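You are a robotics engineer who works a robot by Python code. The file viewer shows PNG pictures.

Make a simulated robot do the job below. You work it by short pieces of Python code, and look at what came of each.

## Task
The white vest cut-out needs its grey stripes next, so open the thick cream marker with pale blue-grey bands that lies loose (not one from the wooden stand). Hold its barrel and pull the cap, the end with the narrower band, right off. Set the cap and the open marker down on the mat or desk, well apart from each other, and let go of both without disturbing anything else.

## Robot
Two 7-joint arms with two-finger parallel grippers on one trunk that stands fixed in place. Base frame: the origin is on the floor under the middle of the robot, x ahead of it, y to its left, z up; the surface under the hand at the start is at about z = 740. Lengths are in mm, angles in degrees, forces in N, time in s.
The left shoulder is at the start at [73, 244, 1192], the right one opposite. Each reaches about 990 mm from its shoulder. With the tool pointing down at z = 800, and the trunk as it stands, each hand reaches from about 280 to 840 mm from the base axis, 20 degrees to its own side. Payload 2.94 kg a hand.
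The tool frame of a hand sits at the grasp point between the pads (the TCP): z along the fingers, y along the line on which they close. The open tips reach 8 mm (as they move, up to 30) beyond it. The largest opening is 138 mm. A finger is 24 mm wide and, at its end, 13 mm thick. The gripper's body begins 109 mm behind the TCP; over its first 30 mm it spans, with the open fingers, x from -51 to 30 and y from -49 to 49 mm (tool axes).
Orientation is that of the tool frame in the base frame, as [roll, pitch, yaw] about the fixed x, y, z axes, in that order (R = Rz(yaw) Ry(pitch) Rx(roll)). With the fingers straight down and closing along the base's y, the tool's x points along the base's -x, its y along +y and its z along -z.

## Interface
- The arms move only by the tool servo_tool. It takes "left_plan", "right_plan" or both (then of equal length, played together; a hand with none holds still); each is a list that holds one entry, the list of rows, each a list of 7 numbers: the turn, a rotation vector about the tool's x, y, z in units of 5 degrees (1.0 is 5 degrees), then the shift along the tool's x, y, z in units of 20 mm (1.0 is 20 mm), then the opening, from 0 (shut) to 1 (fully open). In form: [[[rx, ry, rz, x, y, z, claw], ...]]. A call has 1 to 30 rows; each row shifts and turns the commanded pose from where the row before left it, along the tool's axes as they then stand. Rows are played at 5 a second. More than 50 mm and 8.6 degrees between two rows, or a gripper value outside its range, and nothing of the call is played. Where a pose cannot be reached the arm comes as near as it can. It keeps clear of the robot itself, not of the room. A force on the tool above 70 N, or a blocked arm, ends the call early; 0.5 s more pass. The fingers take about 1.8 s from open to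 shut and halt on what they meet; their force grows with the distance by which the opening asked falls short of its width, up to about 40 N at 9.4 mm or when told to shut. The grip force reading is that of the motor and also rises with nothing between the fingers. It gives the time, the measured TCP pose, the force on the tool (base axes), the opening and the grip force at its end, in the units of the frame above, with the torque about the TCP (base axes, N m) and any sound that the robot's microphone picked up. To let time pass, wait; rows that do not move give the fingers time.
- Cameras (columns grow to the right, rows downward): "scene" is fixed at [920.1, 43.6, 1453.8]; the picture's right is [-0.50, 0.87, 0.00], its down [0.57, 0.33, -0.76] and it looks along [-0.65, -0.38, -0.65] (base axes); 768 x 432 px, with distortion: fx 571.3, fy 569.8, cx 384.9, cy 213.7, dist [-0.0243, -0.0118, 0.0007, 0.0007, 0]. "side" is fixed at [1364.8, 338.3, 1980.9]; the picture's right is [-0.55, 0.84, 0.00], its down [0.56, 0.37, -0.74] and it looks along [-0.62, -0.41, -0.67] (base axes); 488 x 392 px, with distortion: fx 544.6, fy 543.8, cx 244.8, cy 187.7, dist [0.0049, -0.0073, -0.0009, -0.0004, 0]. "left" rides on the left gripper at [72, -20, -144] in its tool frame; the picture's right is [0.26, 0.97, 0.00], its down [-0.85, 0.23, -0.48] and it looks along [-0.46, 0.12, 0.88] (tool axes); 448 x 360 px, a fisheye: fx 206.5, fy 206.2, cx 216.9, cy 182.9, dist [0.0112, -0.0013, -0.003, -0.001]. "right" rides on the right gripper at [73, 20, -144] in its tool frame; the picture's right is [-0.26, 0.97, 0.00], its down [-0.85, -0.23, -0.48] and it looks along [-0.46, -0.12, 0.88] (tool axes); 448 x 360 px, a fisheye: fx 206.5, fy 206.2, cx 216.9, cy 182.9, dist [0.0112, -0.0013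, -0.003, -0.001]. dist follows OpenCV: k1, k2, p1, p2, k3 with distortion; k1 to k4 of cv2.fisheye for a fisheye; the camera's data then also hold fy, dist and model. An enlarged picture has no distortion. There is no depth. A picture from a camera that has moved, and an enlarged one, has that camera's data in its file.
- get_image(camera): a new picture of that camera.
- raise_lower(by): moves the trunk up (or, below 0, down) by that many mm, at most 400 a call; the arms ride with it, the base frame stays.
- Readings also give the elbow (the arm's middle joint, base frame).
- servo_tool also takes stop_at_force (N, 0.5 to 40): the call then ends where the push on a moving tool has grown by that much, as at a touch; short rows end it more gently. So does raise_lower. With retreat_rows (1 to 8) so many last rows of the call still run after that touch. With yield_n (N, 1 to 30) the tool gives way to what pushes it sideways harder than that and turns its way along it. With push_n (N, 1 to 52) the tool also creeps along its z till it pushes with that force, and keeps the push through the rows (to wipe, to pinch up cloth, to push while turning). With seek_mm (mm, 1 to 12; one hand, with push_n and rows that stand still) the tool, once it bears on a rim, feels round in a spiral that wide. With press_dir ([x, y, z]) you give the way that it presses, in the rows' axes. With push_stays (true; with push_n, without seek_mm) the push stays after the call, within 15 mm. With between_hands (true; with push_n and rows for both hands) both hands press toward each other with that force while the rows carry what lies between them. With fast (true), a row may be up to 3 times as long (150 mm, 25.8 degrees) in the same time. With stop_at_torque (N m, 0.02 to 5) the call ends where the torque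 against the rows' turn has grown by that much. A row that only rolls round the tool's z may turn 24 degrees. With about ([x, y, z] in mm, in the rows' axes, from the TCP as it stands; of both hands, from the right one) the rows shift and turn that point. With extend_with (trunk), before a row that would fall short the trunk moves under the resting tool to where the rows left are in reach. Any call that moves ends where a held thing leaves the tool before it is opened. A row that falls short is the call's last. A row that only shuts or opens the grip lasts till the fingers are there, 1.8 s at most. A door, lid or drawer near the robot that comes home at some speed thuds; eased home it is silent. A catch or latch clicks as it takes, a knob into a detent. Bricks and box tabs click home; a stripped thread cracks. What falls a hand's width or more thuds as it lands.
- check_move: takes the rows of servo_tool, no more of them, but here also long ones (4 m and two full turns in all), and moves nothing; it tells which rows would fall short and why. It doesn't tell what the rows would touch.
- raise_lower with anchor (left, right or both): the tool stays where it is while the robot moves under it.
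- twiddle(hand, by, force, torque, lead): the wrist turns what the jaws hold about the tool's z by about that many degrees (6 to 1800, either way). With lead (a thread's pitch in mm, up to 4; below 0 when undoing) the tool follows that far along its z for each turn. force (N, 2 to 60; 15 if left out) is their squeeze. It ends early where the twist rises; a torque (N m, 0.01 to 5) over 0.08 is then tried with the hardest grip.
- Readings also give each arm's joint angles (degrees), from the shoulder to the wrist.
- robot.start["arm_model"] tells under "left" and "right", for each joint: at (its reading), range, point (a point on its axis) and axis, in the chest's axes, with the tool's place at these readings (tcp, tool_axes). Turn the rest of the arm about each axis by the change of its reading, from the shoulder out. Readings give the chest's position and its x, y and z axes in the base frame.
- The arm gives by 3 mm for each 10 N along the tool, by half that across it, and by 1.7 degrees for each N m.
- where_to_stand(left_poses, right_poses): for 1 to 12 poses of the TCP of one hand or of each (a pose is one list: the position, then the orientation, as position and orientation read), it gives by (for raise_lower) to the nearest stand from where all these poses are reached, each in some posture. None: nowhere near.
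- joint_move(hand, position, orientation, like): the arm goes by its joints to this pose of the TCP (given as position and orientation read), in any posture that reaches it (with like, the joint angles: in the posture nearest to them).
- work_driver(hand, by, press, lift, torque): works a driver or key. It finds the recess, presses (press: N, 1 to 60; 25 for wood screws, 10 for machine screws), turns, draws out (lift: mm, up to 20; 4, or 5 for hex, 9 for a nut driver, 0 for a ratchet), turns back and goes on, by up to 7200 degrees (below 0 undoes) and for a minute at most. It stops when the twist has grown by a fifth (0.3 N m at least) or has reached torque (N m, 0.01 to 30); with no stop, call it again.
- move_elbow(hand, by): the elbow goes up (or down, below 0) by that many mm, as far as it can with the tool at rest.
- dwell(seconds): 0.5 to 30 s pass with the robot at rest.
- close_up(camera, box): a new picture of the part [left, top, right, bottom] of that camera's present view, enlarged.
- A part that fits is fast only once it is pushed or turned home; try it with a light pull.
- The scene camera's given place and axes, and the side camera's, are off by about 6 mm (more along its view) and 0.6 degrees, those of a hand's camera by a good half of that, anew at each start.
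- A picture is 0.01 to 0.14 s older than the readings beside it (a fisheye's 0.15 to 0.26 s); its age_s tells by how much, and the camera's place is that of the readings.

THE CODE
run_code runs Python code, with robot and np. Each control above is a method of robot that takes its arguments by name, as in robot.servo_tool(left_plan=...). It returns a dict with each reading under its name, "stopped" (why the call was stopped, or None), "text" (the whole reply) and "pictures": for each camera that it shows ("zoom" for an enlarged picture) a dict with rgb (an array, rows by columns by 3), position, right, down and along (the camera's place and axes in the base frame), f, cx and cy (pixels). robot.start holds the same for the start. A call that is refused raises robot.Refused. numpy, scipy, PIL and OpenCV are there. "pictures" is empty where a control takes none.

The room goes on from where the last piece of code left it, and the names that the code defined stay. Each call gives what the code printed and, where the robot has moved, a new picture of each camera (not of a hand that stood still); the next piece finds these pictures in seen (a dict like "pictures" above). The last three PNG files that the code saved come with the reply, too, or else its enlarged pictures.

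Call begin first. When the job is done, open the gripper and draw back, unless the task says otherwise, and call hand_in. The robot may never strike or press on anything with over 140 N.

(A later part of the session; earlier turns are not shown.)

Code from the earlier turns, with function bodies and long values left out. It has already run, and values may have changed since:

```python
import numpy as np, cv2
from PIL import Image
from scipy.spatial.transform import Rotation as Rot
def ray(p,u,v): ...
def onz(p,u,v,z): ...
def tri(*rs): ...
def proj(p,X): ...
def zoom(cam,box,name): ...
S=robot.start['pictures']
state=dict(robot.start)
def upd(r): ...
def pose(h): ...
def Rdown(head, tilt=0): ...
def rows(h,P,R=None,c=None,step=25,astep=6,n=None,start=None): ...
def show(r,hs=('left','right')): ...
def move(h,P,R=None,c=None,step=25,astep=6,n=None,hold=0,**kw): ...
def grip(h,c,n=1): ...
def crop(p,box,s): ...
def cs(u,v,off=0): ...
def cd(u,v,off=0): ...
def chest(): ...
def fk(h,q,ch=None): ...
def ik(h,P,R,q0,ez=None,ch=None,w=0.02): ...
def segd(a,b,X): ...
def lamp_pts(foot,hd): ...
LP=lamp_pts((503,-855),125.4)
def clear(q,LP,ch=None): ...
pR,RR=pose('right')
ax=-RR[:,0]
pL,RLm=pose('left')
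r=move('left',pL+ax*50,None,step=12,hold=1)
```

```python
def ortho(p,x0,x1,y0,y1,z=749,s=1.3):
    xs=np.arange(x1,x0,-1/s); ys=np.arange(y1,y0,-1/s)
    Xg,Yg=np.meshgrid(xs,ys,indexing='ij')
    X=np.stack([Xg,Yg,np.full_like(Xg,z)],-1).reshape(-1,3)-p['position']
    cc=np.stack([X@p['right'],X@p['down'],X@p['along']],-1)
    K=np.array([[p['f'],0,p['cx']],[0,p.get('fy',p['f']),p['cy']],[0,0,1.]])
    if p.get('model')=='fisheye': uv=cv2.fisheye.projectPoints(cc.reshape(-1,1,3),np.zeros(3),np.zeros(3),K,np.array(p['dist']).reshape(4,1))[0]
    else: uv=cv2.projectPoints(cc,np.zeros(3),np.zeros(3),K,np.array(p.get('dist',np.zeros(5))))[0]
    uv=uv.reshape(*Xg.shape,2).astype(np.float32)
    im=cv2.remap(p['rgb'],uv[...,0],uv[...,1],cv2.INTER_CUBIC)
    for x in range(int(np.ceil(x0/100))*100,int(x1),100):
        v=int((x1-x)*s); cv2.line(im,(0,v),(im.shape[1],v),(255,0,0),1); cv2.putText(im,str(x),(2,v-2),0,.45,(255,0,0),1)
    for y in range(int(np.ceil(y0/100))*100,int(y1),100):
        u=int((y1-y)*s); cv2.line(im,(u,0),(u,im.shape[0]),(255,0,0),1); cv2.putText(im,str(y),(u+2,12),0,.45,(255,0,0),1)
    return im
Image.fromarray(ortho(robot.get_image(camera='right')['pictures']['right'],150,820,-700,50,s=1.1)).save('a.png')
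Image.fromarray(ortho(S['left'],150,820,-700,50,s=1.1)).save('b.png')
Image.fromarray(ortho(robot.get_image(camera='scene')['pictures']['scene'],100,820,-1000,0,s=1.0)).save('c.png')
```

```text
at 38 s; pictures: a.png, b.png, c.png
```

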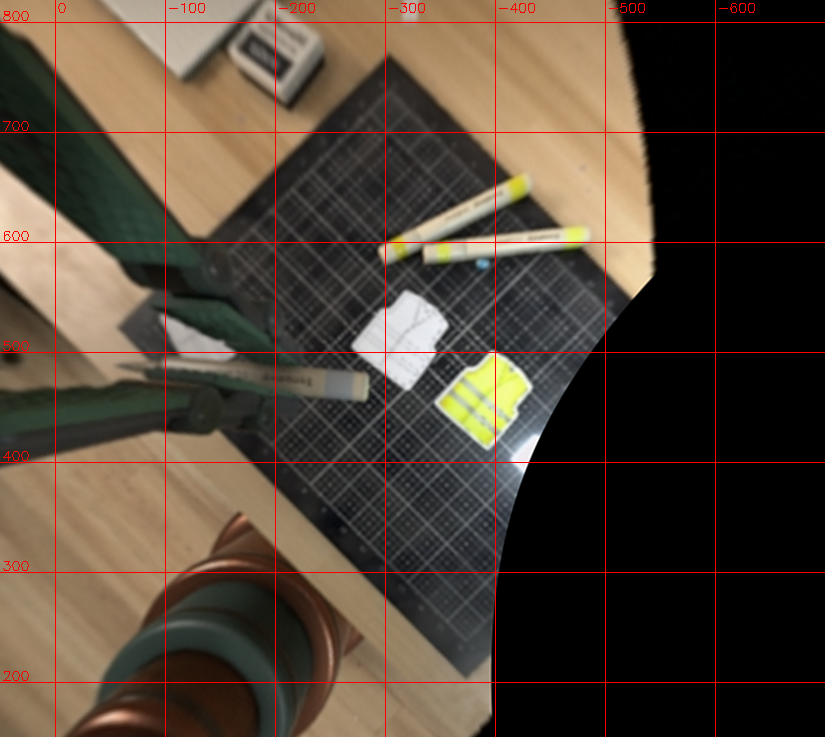

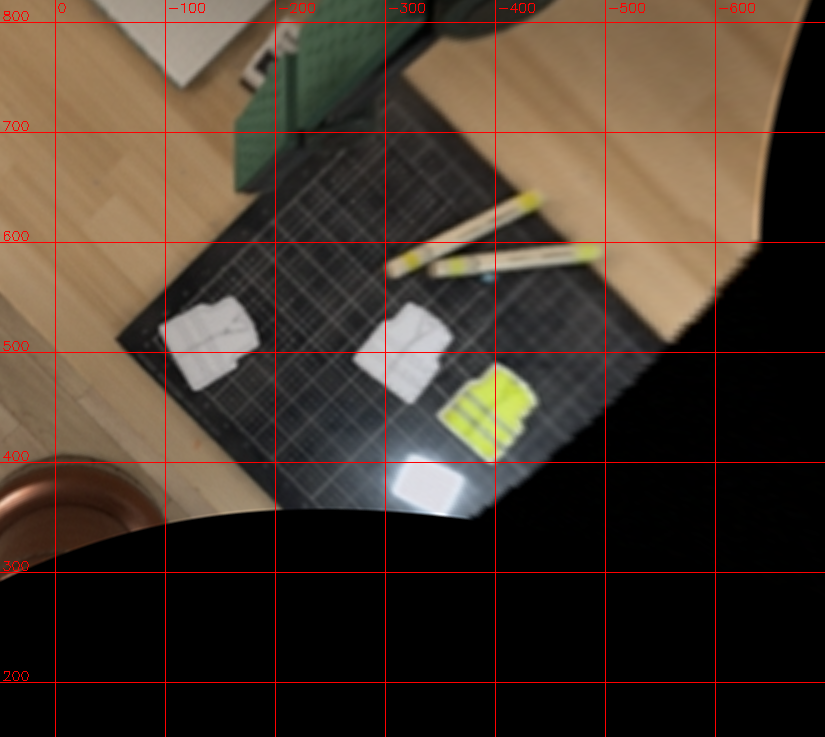

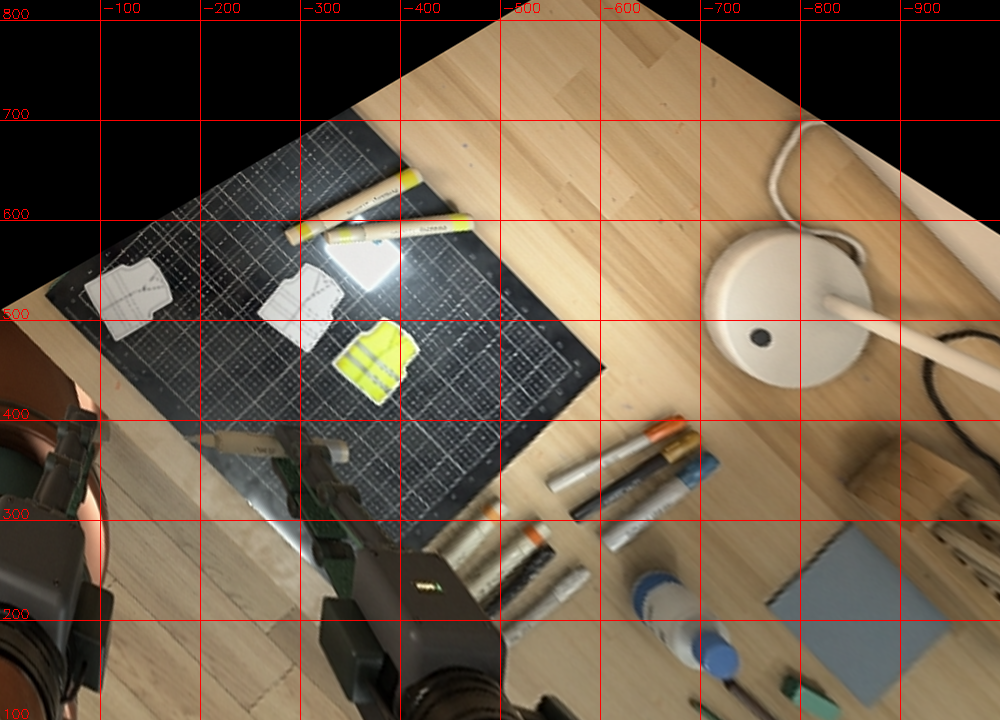

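```python
RLc=pose('left')[1]
w1=np.array([590,-130,870.]); w2=np.array([612,-205,800.])
rw=rows('left',w1,RLc,step=18); rw+=rows('left',w2,RLc,step=12,start=(w1,RLc))
print(len(rw),robot.check_move(left_plan=[rw])['text'])
r=upd(robot.servo_tool(left_plan=[rw+[[0,0,0,0,0,0,0.]]])); show(r)
pL,RLm=pose('left')
if not r['stopped']:
    r=move('left',[pL[0],pL[1],772],None,step=2,stop_at_force=3)
l2=zoom('left',[140,90,300,250],'a.png')
s2=zoom('side',[190,240,290,320],'b.png')
```

```text
17 every row is in reach
t 42.1 stopped None
left ('position', [612.1, -202.2, 798.1]) ('orientation', [179.6, 22.1, 85.2]) ('force', [-0.1, -0.6, 0.3]) ('moment', [0.0, -0.01, 0.02]) ('grip_width', 14.7) ('grip_force', 36.1) ('joint angles', [75.3, 9.6, -66.9, 70.0, 76.3, -69.2, -24.4]) ('elbow', [419.0, 194.5, 1060.1])
right ('position', [450.0, -248.6, 882.0]) ('orientation', [-179.7, 0.4, -94.7]) ('force', [0.3, -0.6, 0.2]) ('moment', [0.0, -0.01, -0.01]) ('grip_width', 14.9) ('grip_force', 33.2) ('joint angles', [38.6, 58.2, -31.8, 137.0, 75.1, -109.2, -13.1]) ('elbow', [258.8, -533.8, 1031.4])
  > left joints allow a turn about the tool's z of: [150.0, -220.0]
t 45.4 stopped stopped in row 14 (left hand): the force on the tool changed by as much as was asked; the commanded pose now lies on the row's line, as far along as the tool got
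left ('position', [613.9, -203.3, 777.9]) ('orientation', [179.6, 22.2, 85.2]) ('force', [0.3, -1.3, 1.4]) ('moment', [-0.1, -0.01, 0.0]) ('grip_width', 14.7) ('grip_force', 36.2) ('joint angles', [74.1, 8.4, -67.6, 67.7, 75.5, -67.7, -25.9]) ('elbow', [417.1, 187.0, 1051.7])
  > left joints allow a turn about the tool's z of: [140.0, -220.0]
  > stopped in row 14 (left hand): the force on the tool changed by as much as was asked; the commanded pose now lies on the row's line, as far along as the tool got
at 45 s; pictures: scene, left, side, a.png, b.png
```

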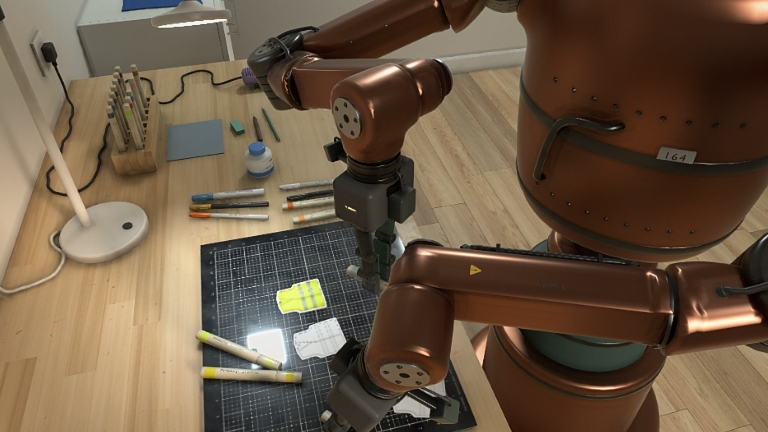

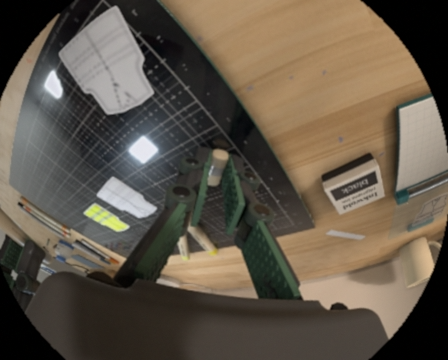

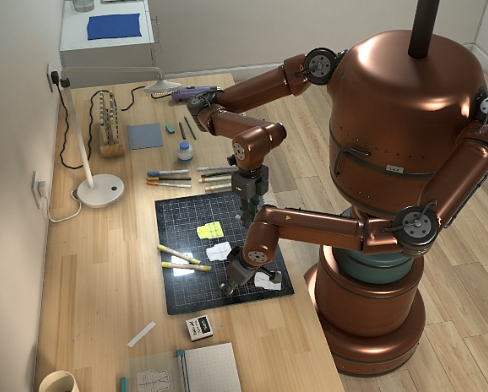

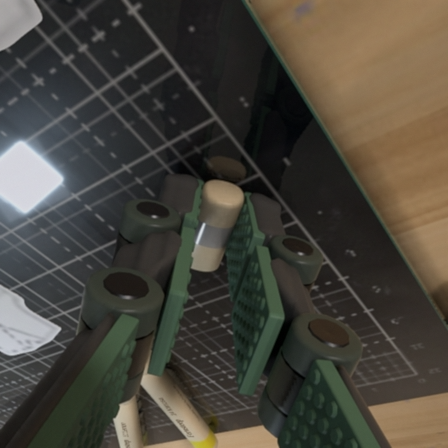

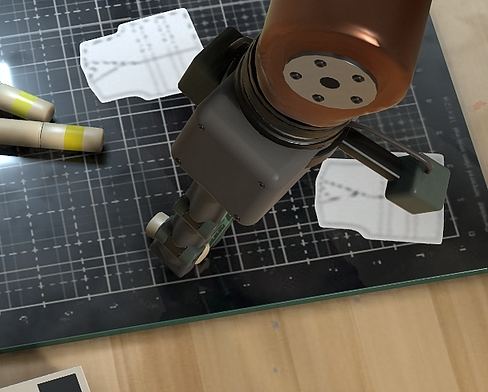

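```python
r=grip('left',0.14,2)
r=grip('left',0.26,3)
l2=zoom('left',[160,110,280,230],'a.png')
pL,RLm=pose('left')
r=move('left',pL+[0,8,45],None,step=9)
l3=zoom('left',[160,110,280,230],'b.png')
r=move('left',[570,-20,900],None,step=20,hold=1)
show(r,('right',))
s2=zoom('side',[190,240,290,320],'c.png')
```

```text
t 46.2 stopped None
left ('position', [613.1, -202.8, 777.0]) ('orientation', [179.6, 22.1, 85.2]) ('force', [-0.7, 0.7, 0.8]) ('moment', [-0.01, -0.01, 0.0]) ('grip_width', 19.7) ('grip_force', 0.0) ('joint angles', [74.0, 8.5, -67.6, 67.9, 75.5, -67.7, -25.8]) ('elbow', [416.2, 189.5, 1050.9])
  > left joints allow a turn about the tool's z of: [140.0, -220.0]
t 47.4 stopped None
left ('position', [613.1, -204.1, 778.7]) ('orientation', [179.6, 22.1, 85.3]) ('force', [-0.5, 0.1, 0.5]) ('moment', [0.0, 0.01, 0.01]) ('grip_width', 35.6) ('grip_force', 0.0) ('joint angles', [74.1, 8.4, -67.5, 67.7, 75.6, -67.8, -25.9]) ('elbow', [419.0, 186.8, 1053.1])
  > left joints allow a turn about the tool's z of: [140.0, -220.0]
t 49.1 stopped None
left ('position', [611.2, -194.8, 823.9]) ('orientation', [179.6, 22.0, 85.3]) ('force', [0.8, 0.5, -0.1]) ('moment', [0.01, 0.04, -0.01]) ('grip_width', 35.6) ('grip_force', 0.1) ('joint angles', [75.9, 11.8, -65.2, 73.9, 76.6, -71.6, -22.7]) ('elbow', [426.7, 208.8, 1070.6])
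  > left joints allow a turn about the tool's z of: [150.0, -220.0]
t 51.6 stopped None
left ('position', [574.4, -19.1, 900.4]) ('orientation', [179.6, 22.0, 85.3]) ('force', [-0.1, -0.1, 0.1]) ('moment', [0.02, 0.02, 0.0]) ('grip_width', 35.6) ('grip_force', 0.0) ('joint angles', [69.4, 39.4, -57.4, 106.7, 82.9, -79.0, -18.3]) ('elbow', [405.1, 386.5, 1092.6])
  > left joints allow a turn about the tool's z of: [150.0, -190.0]
t 51.6 stopped None
right ('position', [450.0, -248.9, 881.8]) ('orientation', [-179.8, 0.2, -94.8]) ('force', [-0.4, -0.3, 0.3]) ('moment', [0.02, 0.0, -0.01]) ('grip_width', 14.9) ('grip_force', 33.5) ('joint angles', [38.5, 58.2, -31.9, 136.9, 75.0, -109.2, -13.1]) ('elbow', [254.1, -534.4, 1030.1])
  > left joints allow a turn about the tool's z of: [150.0, -190.0]
at 52 s; pictures: scene, left, side, a.png, b.png, c.png
```

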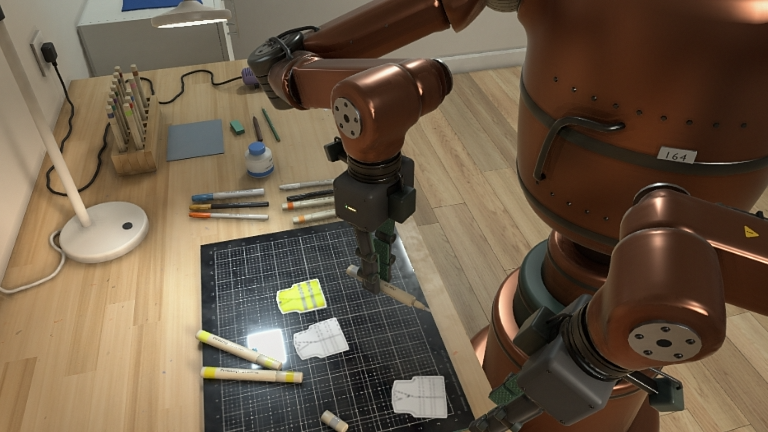

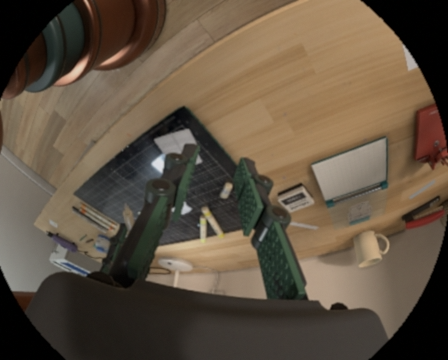

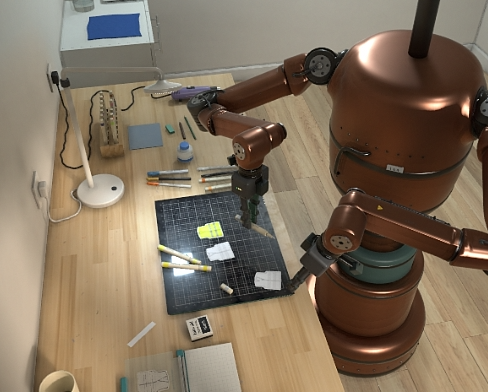

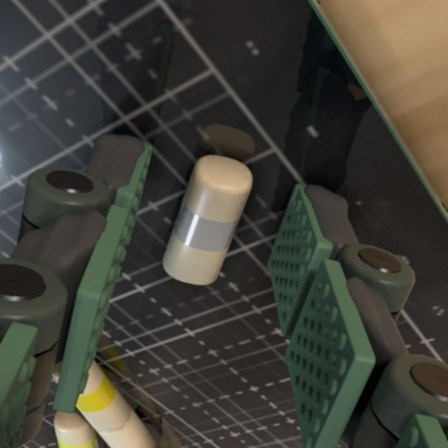

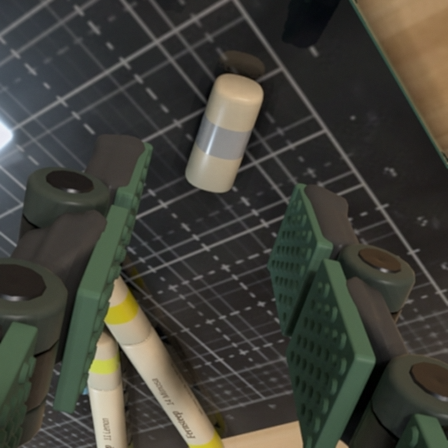

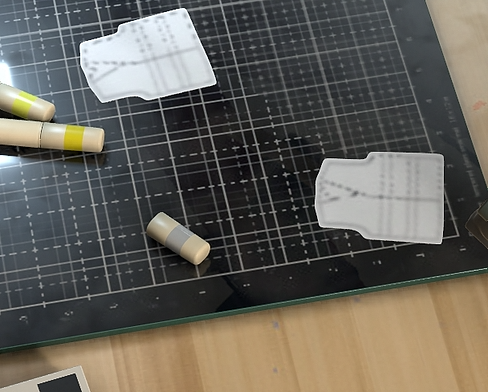

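```python
def sim(h,q,P,R,n=15,ch=None):
    q=np.array(q,float); p0,R0,_,_=fk(h,q,ch); rv=Rot.from_matrix(R0.T@R).as_rotvec(); out=[]
    for i in range(1,n+1):
        q,err=ik(h,p0+(np.array(P)-p0)*i/n,R0@Rot.from_rotvec(rv*i/n).as_matrix(),q,None,ch); out.append((q,err))
    return out
o=sim('right',[13.3,114.0,-28.3,139.8,91.5,-59.6,61.4],[448.4,-249.1,883],Rdown(85.3))
print('pred',o[-1][0],fk('right',o[-1][0])[2][3],' actual [46.8, 67.2, -43.0, 137.6, 79.0, -98.1, -10.7] [265.0, -554.4, 1093.3]')
o=sim('right',[22.4,122.1,-19.0,130.6,114.9,-70.5,32.8],[350.8,-484.1,860.7],Rdown(-15.2))
print('pred',o[-1][0],fk('right',o[-1][0])[2][3],' actual [9.7, 117.5, -33.8, 137.6, 89.8, -51.0, 56.2] [84.6, -586.5, 1335.1]')
q=state['right_joint angles']
for P,h_ in (([440,-262,810],85),([385,-335,800],70),([385,-335,778],70)):
    o=sim('right',q,P,Rdown(h_),5)
    for qq,err in o: print(qq,round(err,1),fk('right',qq)[2][3],{k:round(v) for k,v in clear(qq,LP).items()})
    q=o[-1][0]; print()
```

```text
pred [ 47.8  67.6 -44.  137.5  79.6 -97.8 -10.4] [ 265.4 -555.1 1098.7]  actual [46.8, 67.2, -43.0, 137.6, 79.0, -98.1, -10.7] [265.0, -554.4, 1093.3]
pred [  9.4 117.4 -33.6 137.7  89.3 -51.   56.6] [  85.3 -588.7 1335.3]  actual [9.7, 117.5, -33.8, 137.6, 89.8, -51.0, 56.2] [84.6, -586.5, 1335.1]
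[  36.9   58.2  -32.9  136.7   72.8 -108.   -14. ] 0.0 [ 248.8 -535.1 1023.6] {'up': 119, 'el': 76, 'fore': 118, 'wr': 330}
[  35.4   58.2  -34.   136.3   70.6 -106.8  -15. ] 0.0 [ 241.8 -536.5 1018.3] {'up': 126, 'el': 83, 'fore': 124, 'wr': 327}
[  33.9   58.2  -35.   135.8   68.4 -105.5  -15.9] 0.0 [ 235.  -537.7 1013.2] {'up': 133, 'el': 90, 'fore': 130, 'wr': 325}
[  32.5   58.1  -36.1  135.3   66.3 -104.2  -16.8] 0.0 [ 228.4 -538.6 1008.3] {'up': 140, 'el': 96, 'fore': 137, 'wr': 324}
[  31.1   58.   -37.1  134.6   64.3 -102.9  -17.7] 0.0 [ 222.  -539.3 1003.5] {'up': 146, 'el': 102, 'fore': 143, 'wr': 323}

[  28.2   60.1  -35.3  136.2   64.2 -101.9  -15.9] 0.0 [ 204.9 -550.3 1007.4] {'up': 148, 'el': 106, 'fore': 141, 'wr': 307}
[  25.    62.2  -33.4  137.5   64.1 -100.7  -14.2] 0.0 [ 187.3 -560.8 1012.5] {'up': 153, 'el': 112, 'fore': 140, 'wr': 291}
[ 21.7  64.3 -31.3 138.8  64.  -99.3 -12.6] 0.0 [ 169.2 -570.6 1018.6] {'up': 158, 'el': 120, 'fore': 140, 'wr': 275}
[ 18.2  66.4 -29.  139.9  63.9 -97.8 -11.1] 0.0 [ 150.8 -579.7 1025.8] {'up': 166, 'el': 131, 'fore': 139, 'wr': 260}
[ 14.4  68.5 -26.5 140.8  63.8 -96.1  -9.7] 0.0 [ 132.2 -588.  1034.2] {'up': 176, 'el': 144, 'fore': 139, 'wr': 245}

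[ 14.2  68.2 -27.  140.4  63.1 -95.8 -10. ] 0.0 [ 131.3 -587.3 1032. ] {'up': 178, 'el': 145, 'fore': 141, 'wr': 246}
[ 13.9  68.  -27.5 140.1  62.4 -95.5 -10.2] 0.0 [ 130.4 -586.5 1029.8] {'up': 180, 'el': 147, 'fore': 144, 'wr': 247}
[ 13.7  67.7 -28.  139.7  61.7 -95.2 -10.4] 0.0 [ 129.6 -585.7 1027.6] {'up': 182, 'el': 148, 'fore': 146, 'wr': 248}
[ 13.5  67.4 -28.4 139.4  60.9 -94.9 -10.6] 0.0 [ 128.7 -584.9 1025.4] {'up': 184, 'el': 149, 'fore': 148, 'wr': 250}
[ 13.3  67.1 -28.9 139.   60.3 -94.5 -10.8] 0.0 [ 127.8 -584.1 1023.2] {'up': 185, 'el': 151, 'fore': 151, 'wr': 251}
at 52 s; pictures: none, as the robot has not moved
```

```python
r=move('right',[438,-264,815],Rdown(85),step=12)
assert 'leant' not in r['text'] and not r['stopped']
r=move('right',[378,-335,795],Rdown(70),step=12,hold=1)
assert 'leant' not in r['text'] and not r['stopped']
pR,RR=pose('right')
r=move('right',[pR[0],pR[1],772],None,step=2,stop_at_force=3)
r2=zoom('right',[140,100,320,280],'c.png')
s2=zoom('scene',[300,230,440,350],'b.png')
```

```text
t 53.3 stopped None
right ('position', [437.6, -263.3, 813.5]) ('orientation', [-179.8, 0.2, -94.8]) ('force', [1.0, -0.6, -0.9]) ('moment', [-0.02, 0.01, 0.01]) ('grip_width', 14.9) ('grip_force', 33.4) ('joint angles', [34.9, 63.6, -42.4, 135.8, 66.8, -96.7, -15.7]) ('elbow', [230.2, -555.6, 1041.8])
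  > right joints allow a turn about the tool's z of: [190.0, -160.0]
t 55.5 stopped None
right ('position', [377.8, -333.8, 796.4]) ('orientation', [179.6, -0.2, -110.2]) ('force', [0.2, 0.3, -0.1]) ('moment', [-0.03, 0.05, 0.0]) ('grip_width', 14.9) ('grip_force', 33.7) ('joint angles', [18.9, 76.0, -35.2, 141.9, 65.1, -87.8, -6.0]) ('elbow', [142.3, -599.4, 1081.6])
  > right joints allow a turn about the tool's z of: [190.0, -170.0]
t 58.4 stopped stopped in row 12 (right hand): the force on the tool changed by as much as was asked; the commanded pose now lies on the row's line, as far along as the tool got
right ('position', [378.2, -335.7, 778.9]) ('orientation', [179.8, 0.1, -110.4]) ('force', [0.2, -0.2, 1.9]) ('moment', [0.08, -0.03, -0.03]) ('grip_width', 14.9) ('grip_force', 33.6) ('joint angles', [17.6, 74.9, -36.8, 140.7, 62.3, -86.5, -6.7]) ('elbow', [136.8, -601.7, 1073.2])
  > right joints allow a turn about the tool's z of: [190.0, -170.0]
  > stopped in row 12 (right hand): the force on the tool changed by as much as was asked; the commanded pose now lies on the row's line, as far along as the tool got
at 58 s; pictures: scene, right, side, c.png, b.png
```

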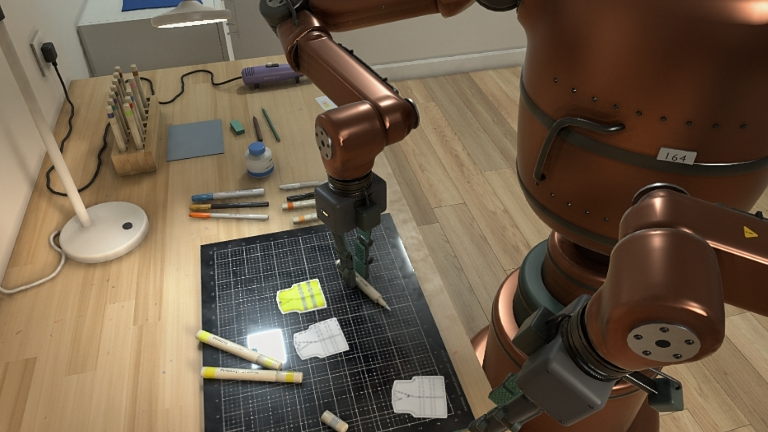

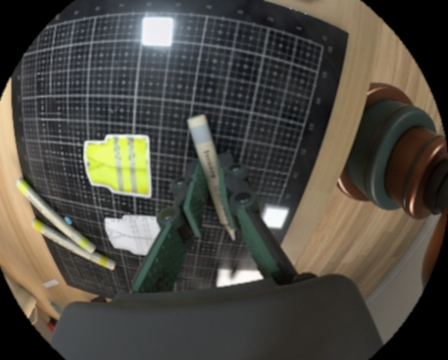

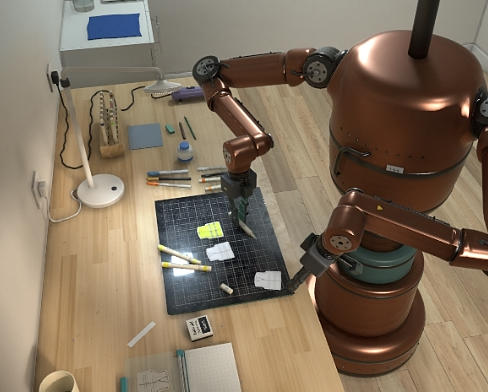

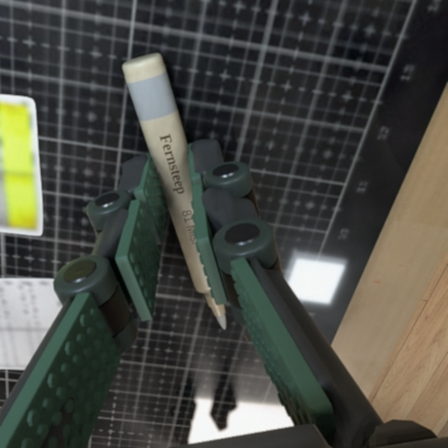

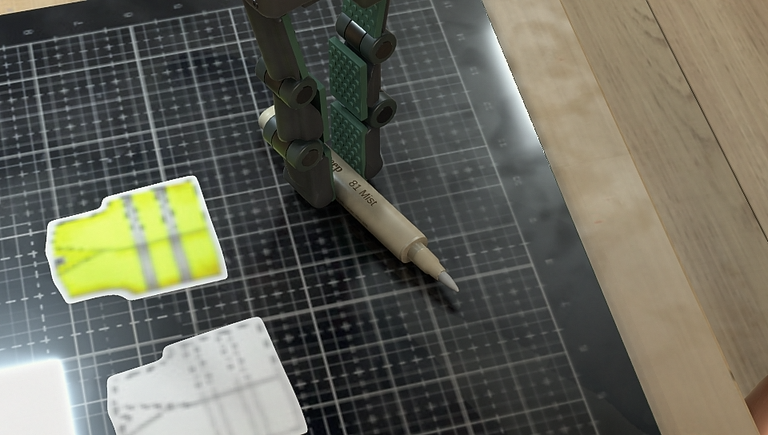

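```python
r=grip('right',0.14,2)
r=grip('right',0.27,3)
pR,RR=pose('right')
r=move('right',pR+[0,0,65],None,step=11,hold=1)
r2=zoom('right',[140,80,320,260],'c.png')
s2=zoom('scene',[280,240,480,432],'b.png')
```

```text
t 59.2 stopped None
right ('position', [378.1, -335.3, 779.1]) ('orientation', [179.7, 0.1, -110.3]) ('force', [0.7, 0.2, -0.1]) ('moment', [0.03, -0.01, -0.01]) ('grip_width', 19.2) ('grip_force', 0.1) ('joint angles', [17.8, 74.9, -36.8, 140.7, 62.4, -86.7, -6.6]) ('elbow', [139.3, -598.2, 1072.7])
  > right joints allow a turn about the tool's z of: [190.0, -170.0]
t 60.4 stopped None
right ('position', [378.4, -335.5, 778.9]) ('orientation', [179.7, 0.1, -110.3]) ('force', [-1.3, 1.0, -0.2]) ('moment', [0.03, -0.03, 0.0]) ('grip_width', 37.3) ('grip_force', 0.0) ('joint angles', [17.8, 74.9, -36.8, 140.6, 62.4, -86.6, -6.7]) ('elbow', [139.3, -598.2, 1072.7])
  > right joints allow a turn about the tool's z of: [190.0, -170.0]
t 62.2 stopped None
right ('position', [378.6, -334.9, 843.9]) ('orientation', [179.7, 0.0, -110.0]) ('force', [0.2, 0.1, -0.4]) ('moment', [0.0, 0.01, 0.0]) ('grip_width', 37.3) ('grip_force', 0.1) ('joint angles', [11.5, 55.9, -11.0, 143.9, 66.1, -114.9, -12.7]) ('elbow', [126.7, -549.4, 967.0])
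  > right joints allow a turn about the tool's z of: [0.0, 0.0]
at 62 s; pictures: scene, right, side, c.png, b.png
```

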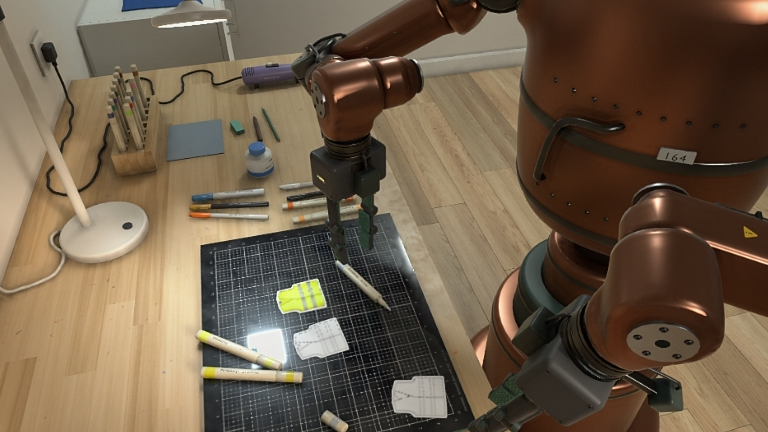

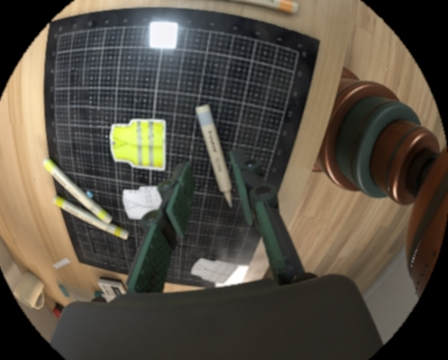

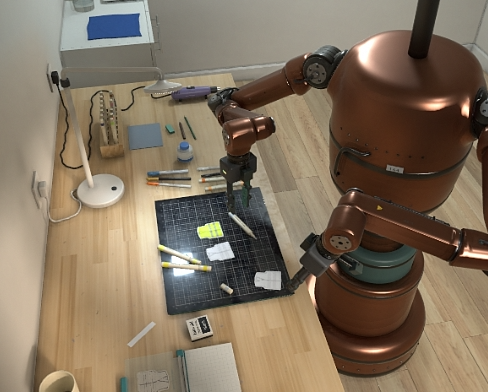

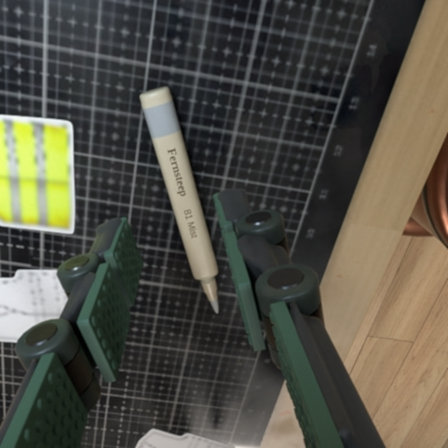

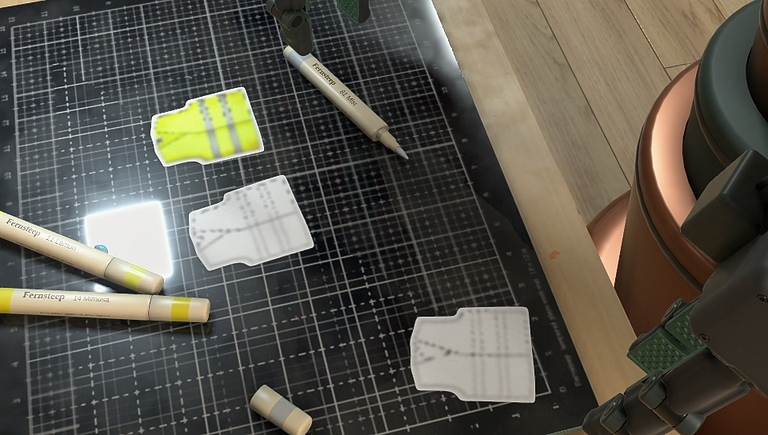

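```python
LP=lamp_pts((519,-840),125.4); LPa=np.vstack([LP,lamp_pts((503,-855),125.4)])
LPo=np.vstack([lamp_pts((493,-825),143.8),lamp_pts((476,-839),143.8)])
def rep(q,L=LPa):
    P,R,pt,ax=fk('right',q)
    return f"q={np.round(q,0).tolist()} tcp={P} elbow={pt[3]} wrist={pt[5]} "+str({k:round(v) for k,v in clear(q,L).items()})
q=np.array(state['right_joint angles']); print(rep(q))
WP=[([410,-400,865],75,-15,960),([445,-480,870],82,-32,950),([480,-580,865],90,-50,940),([510,-700,860],95,-65,930),([523,-810,820],95,-65,930)]
QS=[]
for P,h_,t_,ez in WP:
    qn,err=ik('right',np.array(P,float),Rdown(h_,t_),q,ez)
    print(round(err,1),rep(qn))
    print('   mid',rep((q+qn)/2))
    QS.append(qn);q=qn
o=sim('right',q,[497+8,-815+18,820],Rdown(113.3,-65),4)
for qq,err in o: print(round(err,1),rep(qq,np.vstack([LPa,LPo])))
```

```text
q=[12.0, 56.0, -11.0, 144.0, 66.0, -115.0, -13.0] tcp=[ 377.8 -333.7  843.5] elbow=[ 126.2 -550.6  967.6] wrist=[ 378.7 -333.6 1100.4] {'up': 227, 'el': 194, 'fore': 163, 'wr': 221}
10.6 q=[21.0, 68.0, -22.0, 137.0, 67.0, -114.0, -18.0] tcp=[ 410.3 -401.   857.9] elbow=[ 164.2 -580.8 1042. ] wrist=[ 422.9 -341.4 1107.6] {'up': 146, 'el': 119, 'fore': 108, 'wr': 216}
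   mid q=[16.0, 62.0, -16.0, 140.0, 66.0, -115.0, -15.0] tcp=[ 394.7 -364.1  848. ] elbow=[ 148.  -567.2 1003.5] wrist=[ 401.7 -334.4 1103.2] {'up': 184, 'el': 152, 'fore': 137, 'wr': 223}
18.8 q=[29.0, 73.0, -37.0, 128.0, 55.0, -114.0, -30.0] tcp=[ 446.9 -484.8  857.8] elbow=[ 184.2 -587.6 1080.4] wrist=[ 457.3 -356.3 1080.1] {'up': 110, 'el': 88, 'fore': 81, 'wr': 209}
   mid q=[25.0, 70.0, -29.0, 133.0, 61.0, -114.0, -24.0] tcp=[ 430.1 -440.6  854.8] elbow=[ 175.4 -584.4 1060.9] wrist=[ 441.4 -346.7 1093.7] {'up': 126, 'el': 101, 'fore': 95, 'wr': 214}
26.3 q=[19.0, 63.0, -30.0, 114.0, 18.0, -114.0, -59.0] tcp=[ 484.  -592.8  852.5] elbow=[ 156.3 -567.8 1009.1] wrist=[ 468.7 -399.8 1021.4] {'up': 174, 'el': 135, 'fore': 129, 'wr': 200}
   mid q=[24.0, 68.0, -34.0, 121.0, 37.0, -114.0, -45.0] tcp=[ 478.3 -537.3  852.8] elbow=[ 172.9 -578.8 1044. ] wrist=[ 467.7 -378.5 1054.6] {'up': 138, 'el': 104, 'fore': 101, 'wr': 203}
0.0 q=[14.0, 48.0, -14.0, 94.0, -16.0, -100.0, -85.0] tcp=[ 510. -700.  860.] elbow=[ 143.5 -515.8  930.1] wrist=[ 489.6 -468.   968.6] {'up': 250, 'el': 215, 'fore': 179, 'wr': 204}
   mid q=[16.0, 56.0, -22.0, 104.0, 1.0, -107.0, -72.0] tcp=[ 514.4 -644.6  859.9] elbow=[ 151.8 -543.9  968. ] wrist=[ 485.5 -433.3 1003.2] {'up': 212, 'el': 172, 'fore': 151, 'wr': 197}
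0.0 q=[16.0, 47.0, -8.0, 73.0, -18.0, -80.0, -87.0] tcp=[ 523. -810.  820.] elbow=[ 157.8 -510.8  930. ] wrist=[ 502.6 -578.   928.6] {'up': 245, 'el': 211, 'fore': 191, 'wr': 133}
   mid q=[15.0, 47.0, -11.0, 83.0, -17.0, -90.0, -86.0] tcp=[ 521.9 -755.7  841.9] elbow=[ 150.7 -513.3  930. ] wrist=[ 501.4 -523.2  949.3] {'up': 247, 'el': 212, 'fore': 181, 'wr': 183}
0.0 q=[12.0, 48.0, -7.0, 77.0, -17.0, -77.0, -88.0] tcp=[ 518.5 -806.7  820. ] elbow=[ 133.1 -518.8  930. ] wrist=[ 479.7 -577.1  928.6] {'up': 230, 'el': 191, 'fore': 191, 'wr': 121}
0.0 q=[8.0, 49.0, -6.0, 82.0, -16.0, -74.0, -89.0] tcp=[ 514.  -803.5  820. ] elbow=[ 109.3 -526.5  932.1] wrist=[ 457.  -577.7  928.6] {'up': 235, 'el': 196, 'fore': 190, 'wr': 122}
0.0 q=[4.0, 50.0, -5.0, 85.0, -16.0, -70.0, -90.0] tcp=[ 509.5 -800.2  820. ] elbow=[  86.2 -533.6  936.4] wrist=[ 434.7 -579.7  928.6] {'up': 239, 'el': 201, 'fore': 189, 'wr': 124}
0.0 q=[0.0, 52.0, -4.0, 88.0, -15.0, -66.0, -91.0] tcp=[ 505. -797.  820.] elbow=[  64.1 -540.3  942.4] wrist=[ 412.8 -583.2  928.6] {'up': 243, 'el': 206, 'fore': 187, 'wr': 126}
at 62 s; pictures: none, as the robot has not moved
```

```python
qa=np.array(state['right_joint angles'])
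qb,err=ik('right',np.array([510,-690,880.]),Rdown(95,-65),QS[3],940); print(err)
for t in np.linspace(0,1,9):
    qq=qa+(qb-qa)*t
    P,R,pt,ax_=fk('right',qq)
    print(round(t,2),rep(qq),'tip',P+R[:,2]*29,'cam',P+R@np.array([73,20,-144.]))
```

```text
0.0005184978190102286
0.0 q=[12.0, 56.0, -11.0, 144.0, 66.0, -115.0, -13.0] tcp=[ 377.8 -333.7  843.5] elbow=[ 126.2 -550.6  967.6] wrist=[ 378.7 -333.6 1100.4] {'up': 227, 'el': 194, 'fore': 163, 'wr': 221} tip [ 377.7 -333.7  814.4] cam [ 334.5 -395.3  987.6]
0.12 q=[12.0, 55.0, -12.0, 138.0, 56.0, -114.0, -22.0] tcp=[ 421.  -374.3  836. ] elbow=[ 128.8 -547.4  963.9] wrist=[ 401.2 -353.3 1091.4] {'up': 229, 'el': 194, 'fore': 154, 'wr': 205} tip [ 423.2 -376.7  807.2] cam [ 366.9 -424.8  980.9]
0.25 q=[12.0, 54.0, -12.0, 132.0, 46.0, -112.0, -31.0] tcp=[ 456.  -420.7  831.2] elbow=[ 131.4 -544.2  960.3] wrist=[ 420.6 -372.5 1081. ] {'up': 230, 'el': 195, 'fore': 147, 'wr': 193} tip [ 460.  -426.2  803. ] cam [ 394.2 -456.4  977.4]
0.38 q=[13.0, 54.0, -13.0, 126.0, 36.0, -111.0, -40.0] tcp=[ 482.5 -470.5  829.5] elbow=[ 134.  -540.9  956.8] wrist=[ 437.1 -390.5 1069.4] {'up': 231, 'el': 196, 'fore': 143, 'wr': 184} tip [ 487.7 -479.5  802.4] cam [ 416.5 -488.2  977.1]
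0.5 q=[13.0, 53.0, -13.0, 120.0, 26.0, -109.0, -49.0] tcp=[ 500.6 -521.2  831.5] elbow=[ 136.6 -537.5  953.3] wrist=[ 451.1 -407.2 1056.4] {'up': 233, 'el': 197, 'fore': 141, 'wr': 179} tip [ 506.2 -534.1  806.2] cam [ 434.2 -518.4  980. ]
0.62 q=[14.0, 52.0, -14.0, 114.0, 16.0, -108.0, -58.0] tcp=[ 511.  -570.6  837.7] elbow=[ 139.3 -534.1  949.9] wrist=[ 463.1 -422.2 1042. ] {'up': 234, 'el': 198, 'fore': 143, 'wr': 177} tip [ 516.4 -587.4  814.7] cam [ 448.3 -545.1  985.7]
0.75 q=[14.0, 51.0, -14.0, 108.0, 6.0, -107.0, -67.0] tcp=[ 514.9 -616.4  848.1] elbow=[ 142.  -530.6  946.5] wrist=[ 473.4 -435.7 1025.9] {'up': 236, 'el': 199, 'fore': 148, 'wr': 180} tip [ 519.6 -636.8  828. ] cam [ 459.9 -566.8  993. ]
0.88 q=[14.0, 51.0, -15.0, 103.0, -4.0, -105.0, -76.0] tcp=[ 513.9 -656.7  862.4] elbow=[ 144.7 -527.   943.2] wrist=[ 482.2 -447.5 1008.2] {'up': 237, 'el': 201, 'fore': 155, 'wr': 185} tip [ 517.5 -680.3  845.9] cam [ 470.5 -582.8 1000.7]
1.0 q=[15.0, 50.0, -16.0, 97.0, -14.0, -104.0, -85.0] tcp=[ 510. -690.  880.] elbow=[ 147.4 -523.4  940. ] wrist=[ 489.6 -458.   988.6] {'up': 239, 'el': 202, 'fore': 165, 'wr': 193} tip [ 512.3 -716.2  867.7] cam [ 481.4 -592.5 1007. ]
at 62 s; pictures: none, as the robot has not moved
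```

```python
def jm(q):
    P,R,pt,_=fk('right',q)
    r=upd(robot.joint_move(hand='right',position=list(map(float,P)),orientation=list(map(float,Rot.from_matrix(R).as_euler('xyz',degrees=True))),like=list(map(float,q))))
    show(r,('right',)); dq=np.abs(np.array(r['right_joint angles'])-q).max(); print('   dq',round(dq,1),'chest',r['chest position'])
    return r,dq
for t in (0.25,0.5,0.75,1.0):
    r,dq=jm(qa+(qb-qa)*t)
    if r['stopped'] or 'leant' in r['text'] or dq>8: break
```

```text
t 63.3 stopped None
right ('position', [455.2, -421.4, 831.6]) ('orientation', [-169.1, -7.9, -108.8]) ('force', [0.0, 0.4, 0.5]) ('moment', [0.03, -0.03, -0.04]) ('grip_width', 37.3) ('grip_force', 0.0) ('joint angles', [13.6, 61.5, -16.6, 132.8, 50.6, -106.5, -25.7]) ('elbow', [133.7, -566.2, 998.6])
   dq 7.1 chest [30.3, 0.8, 1179.4]
t 64.6 stopped None
right ('position', [501.0, -522.3, 831.0]) ('orientation', [-161.7, -22.5, -107.2]) ('force', [-0.5, 0.1, 0.8]) ('moment', [-0.01, 0.03, -0.01]) ('grip_width', 37.3) ('grip_force', 0.0) ('joint angles', [13.2, 53.9, -13.9, 120.5, 27.1, -108.8, -47.8]) ('elbow', [137.5, -543.7, 962.0])
   dq 1.2 chest [30.3, 0.8, 1179.7]
t 65.8 stopped None
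right ('position', [515.2, -616.9, 847.9]) ('orientation', [-161.7, -43.0, -103.4]) ('force', [-0.2, 0.4, 0.0]) ('moment', [0.04, 0.0, 0.04]) ('grip_width', 37.3) ('grip_force', 0.0) ('joint angles', [14.4, 52.2, -15.1, 108.7, 7.0, -107.1, -66.2]) ('elbow', [143.4, -537.9, 950.8])
   dq 0.9 chest [30.5, 0.7, 1179.1]
t 67.1 stopped None
right ('position', [510.4, -690.1, 880.0]) ('orientation', [179.5, -64.8, -84.8]) ('force', [-0.5, -0.5, 0.3]) ('moment', [-0.04, 0.01, -0.02]) ('grip_width', 37.3) ('grip_force', 0.2) ('joint angles', [15.1, 50.4, -16.0, 96.8, -13.3, -104.2, -84.9]) ('elbow', [150.2, -525.6, 941.8])
   dq 0.6 chest [30.6, 0.7, 1179.4]
at 67 s; pictures: scene, right, side
```

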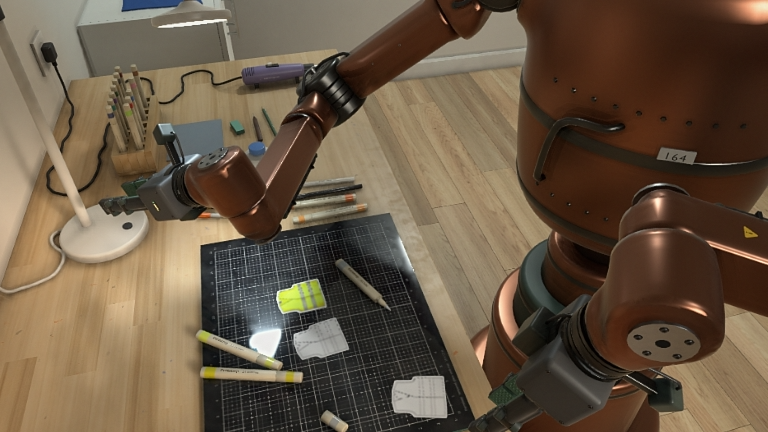

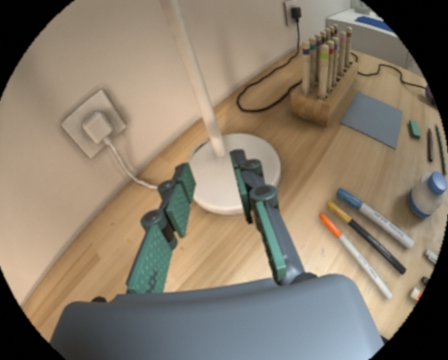

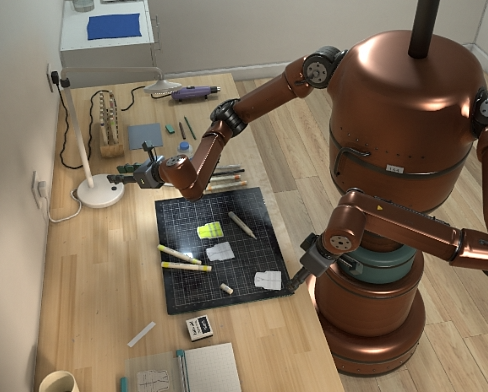

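```python
k1=zoom('right',[160,70,300,210],'a.png')
Image.fromarray(np.hstack([ortho(S['right'],380,640,-920,-660,z=765,s=2),ortho(robot.get_image(camera='right')['pictures']['right'],380,640,-920,-660,z=765,s=2)])).save('b.png')
Image.fromarray(np.hstack([ortho(S['scene'],380,640,-920,-660,z=765,s=2),ortho(robot.get_image(camera='scene')['pictures']['scene'],380,640,-920,-660,z=765,s=2)])).save('c.png')
```

```text
at 67 s; pictures: a.png, b.png, c.png
```

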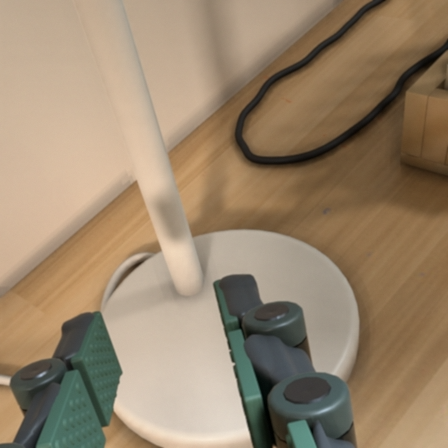

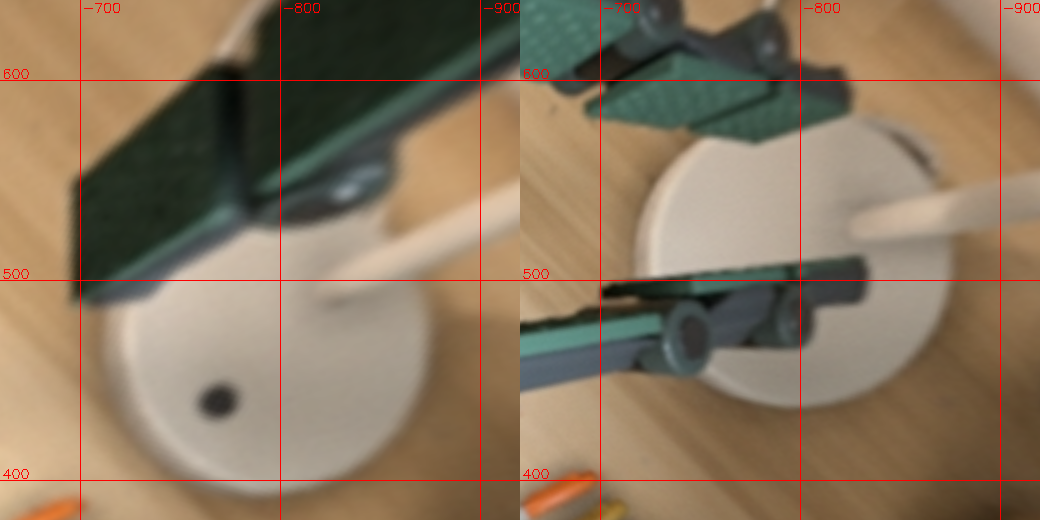

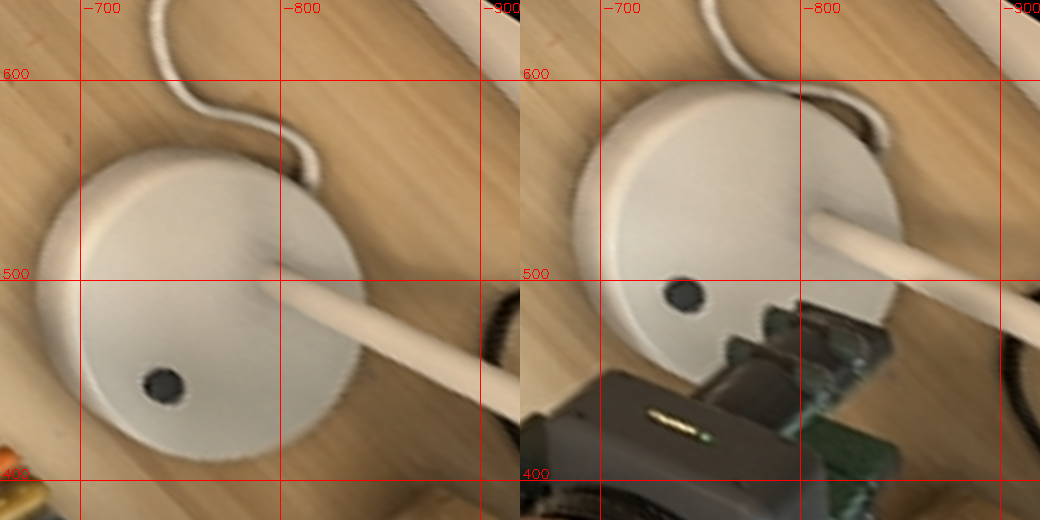

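```python
Rp=Rdown(95,-65)
pole=np.array([527,-833,818.])
tg=pole-Rp[:,2]*12
pre=tg-Rp[:,2]*60
for qq,err in sim('right',state['right_joint angles'],pre,Rp,3): print(round(err,1),rep(qq))
r=move('right',pre,Rp,c=0.5,step=12,hold=2,stop_at_force=6)
k2=zoom('right',[140,60,320,240],'a.png')
s2=zoom('side',[60,130,230,240],'b.png')
```

```text
0.0 q=[15.0, 51.0, -15.0, 93.0, -12.0, -100.0, -84.0] tcp=[ 513.8 -715.7  869.7] elbow=[ 146.5 -529.   946.2] wrist=[ 494.  -483.8  978.6] {'up': 234, 'el': 197, 'fore': 162, 'wr': 192}
0.0 q=[15.0, 52.0, -15.0, 88.0, -12.0, -95.0, -83.0] tcp=[ 517.6 -741.8  859.1] elbow=[ 146.6 -532.4  950.4] wrist=[ 497.5 -509.9  967.8] {'up': 230, 'el': 193, 'fore': 163, 'wr': 192}
0.0 q=[15.0, 53.0, -15.0, 84.0, -11.0, -91.0, -83.0] tcp=[ 521.3 -768.   848.4] elbow=[ 148.9 -534.8  954.4] wrist=[ 500.9 -536.   957. ] {'up': 225, 'el': 188, 'fore': 165, 'wr': 171}
t 71.0 stopped None
right ('position', [521.6, -769.2, 845.7]) ('orientation', [179.9, -65.3, -84.7]) ('force', [0.1, 0.2, 0.1]) ('moment', [0.01, -0.02, -0.01]) ('grip_width', 69.3) ('grip_force', 0.0) ('joint angles', [15.1, 52.9, -15.6, 83.8, -11.0, -90.4, -82.5]) ('elbow', [148.8, -538.6, 951.2])
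  > right joints allow a turn about the tool's z of: [300.0, -120.0]
at 71 s; pictures: scene, right, side, a.png, b.png
```

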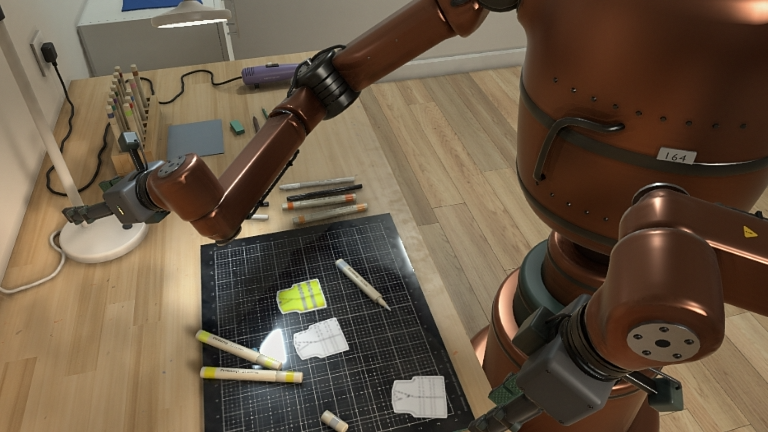

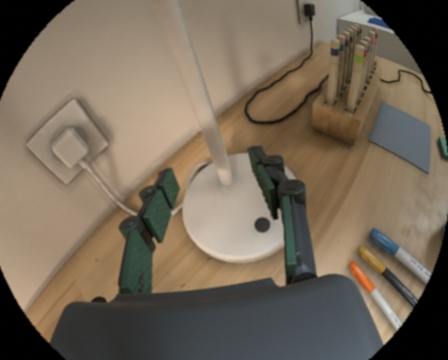

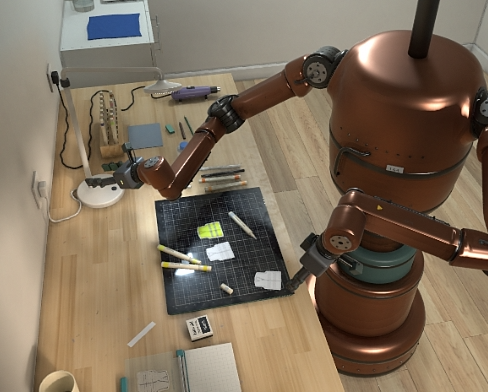

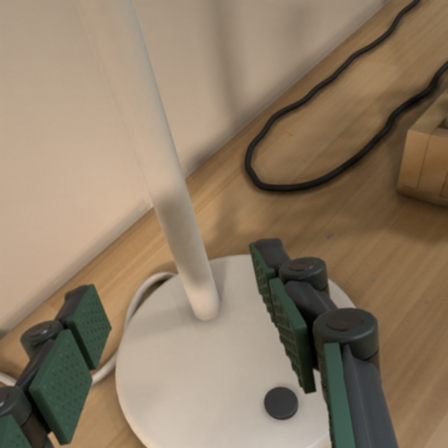

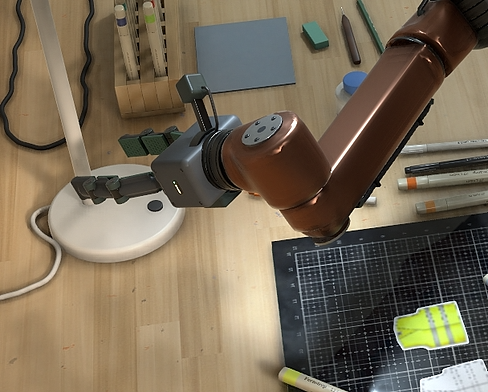

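```python
X,er=tri(ray(k1,189,296),ray(k2,208,321)); print('foot front',X,er)
print('foot',onz(k1,188,286,765),onz(k2,205,309,765),'button',onz(k2,281,403,768))
for z in (765,800,818,860,900): print(z,proj(k2,[527,-833,z]),proj(k1,[527,-833,z]))
r=move('right',tg+[0,0,1],Rp,step=8,hold=1,stop_at_force=3)
k3=zoom('right',[150,80,300,230],'a.png')
s2=zoom('scene',[20,150,180,280],'b.png')
pR,RR=pose('right'); print(RR.T@(pole-pR))
```

```text
foot front [ 525.  -817.   770.7] [np.float64(0.36647474715231426), np.float64(0.3664747471520271)]
foot [ 526.7 -830.6  765. ] [ 527.  -830.7  765. ] button [ 490.1 -760.7  768. ]
765 [204.9 306.1] [187.4 283.3]
800 [192.5 269.8] [173.4 239.9]
818 [184.9 247.7] [165.2 214.4]
860 [162.9 183.5] [142.5 144.3]
900 [133.4  97.6] [115.  59.]
t 73.9 stopped None
right ('position', [523.6, -820.7, 826.4]) ('orientation', [-179.0, -65.0, -85.6]) ('force', [1.0, 0.7, 0.3]) ('moment', [0.0, 0.0, 0.01]) ('grip_width', 69.3) ('grip_force', 0.3) ('joint angles', [16.6, 53.9, -16.1, 73.6, -9.7, -80.9, -81.1]) ('elbow', [153.5, -537.9, 960.5])
  > right joints allow a turn about the tool's z of: [290.0, -120.0]
[-2.3 -2.2 14.9]
at 74 s; pictures: scene, right, side, a.png, b.png
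```

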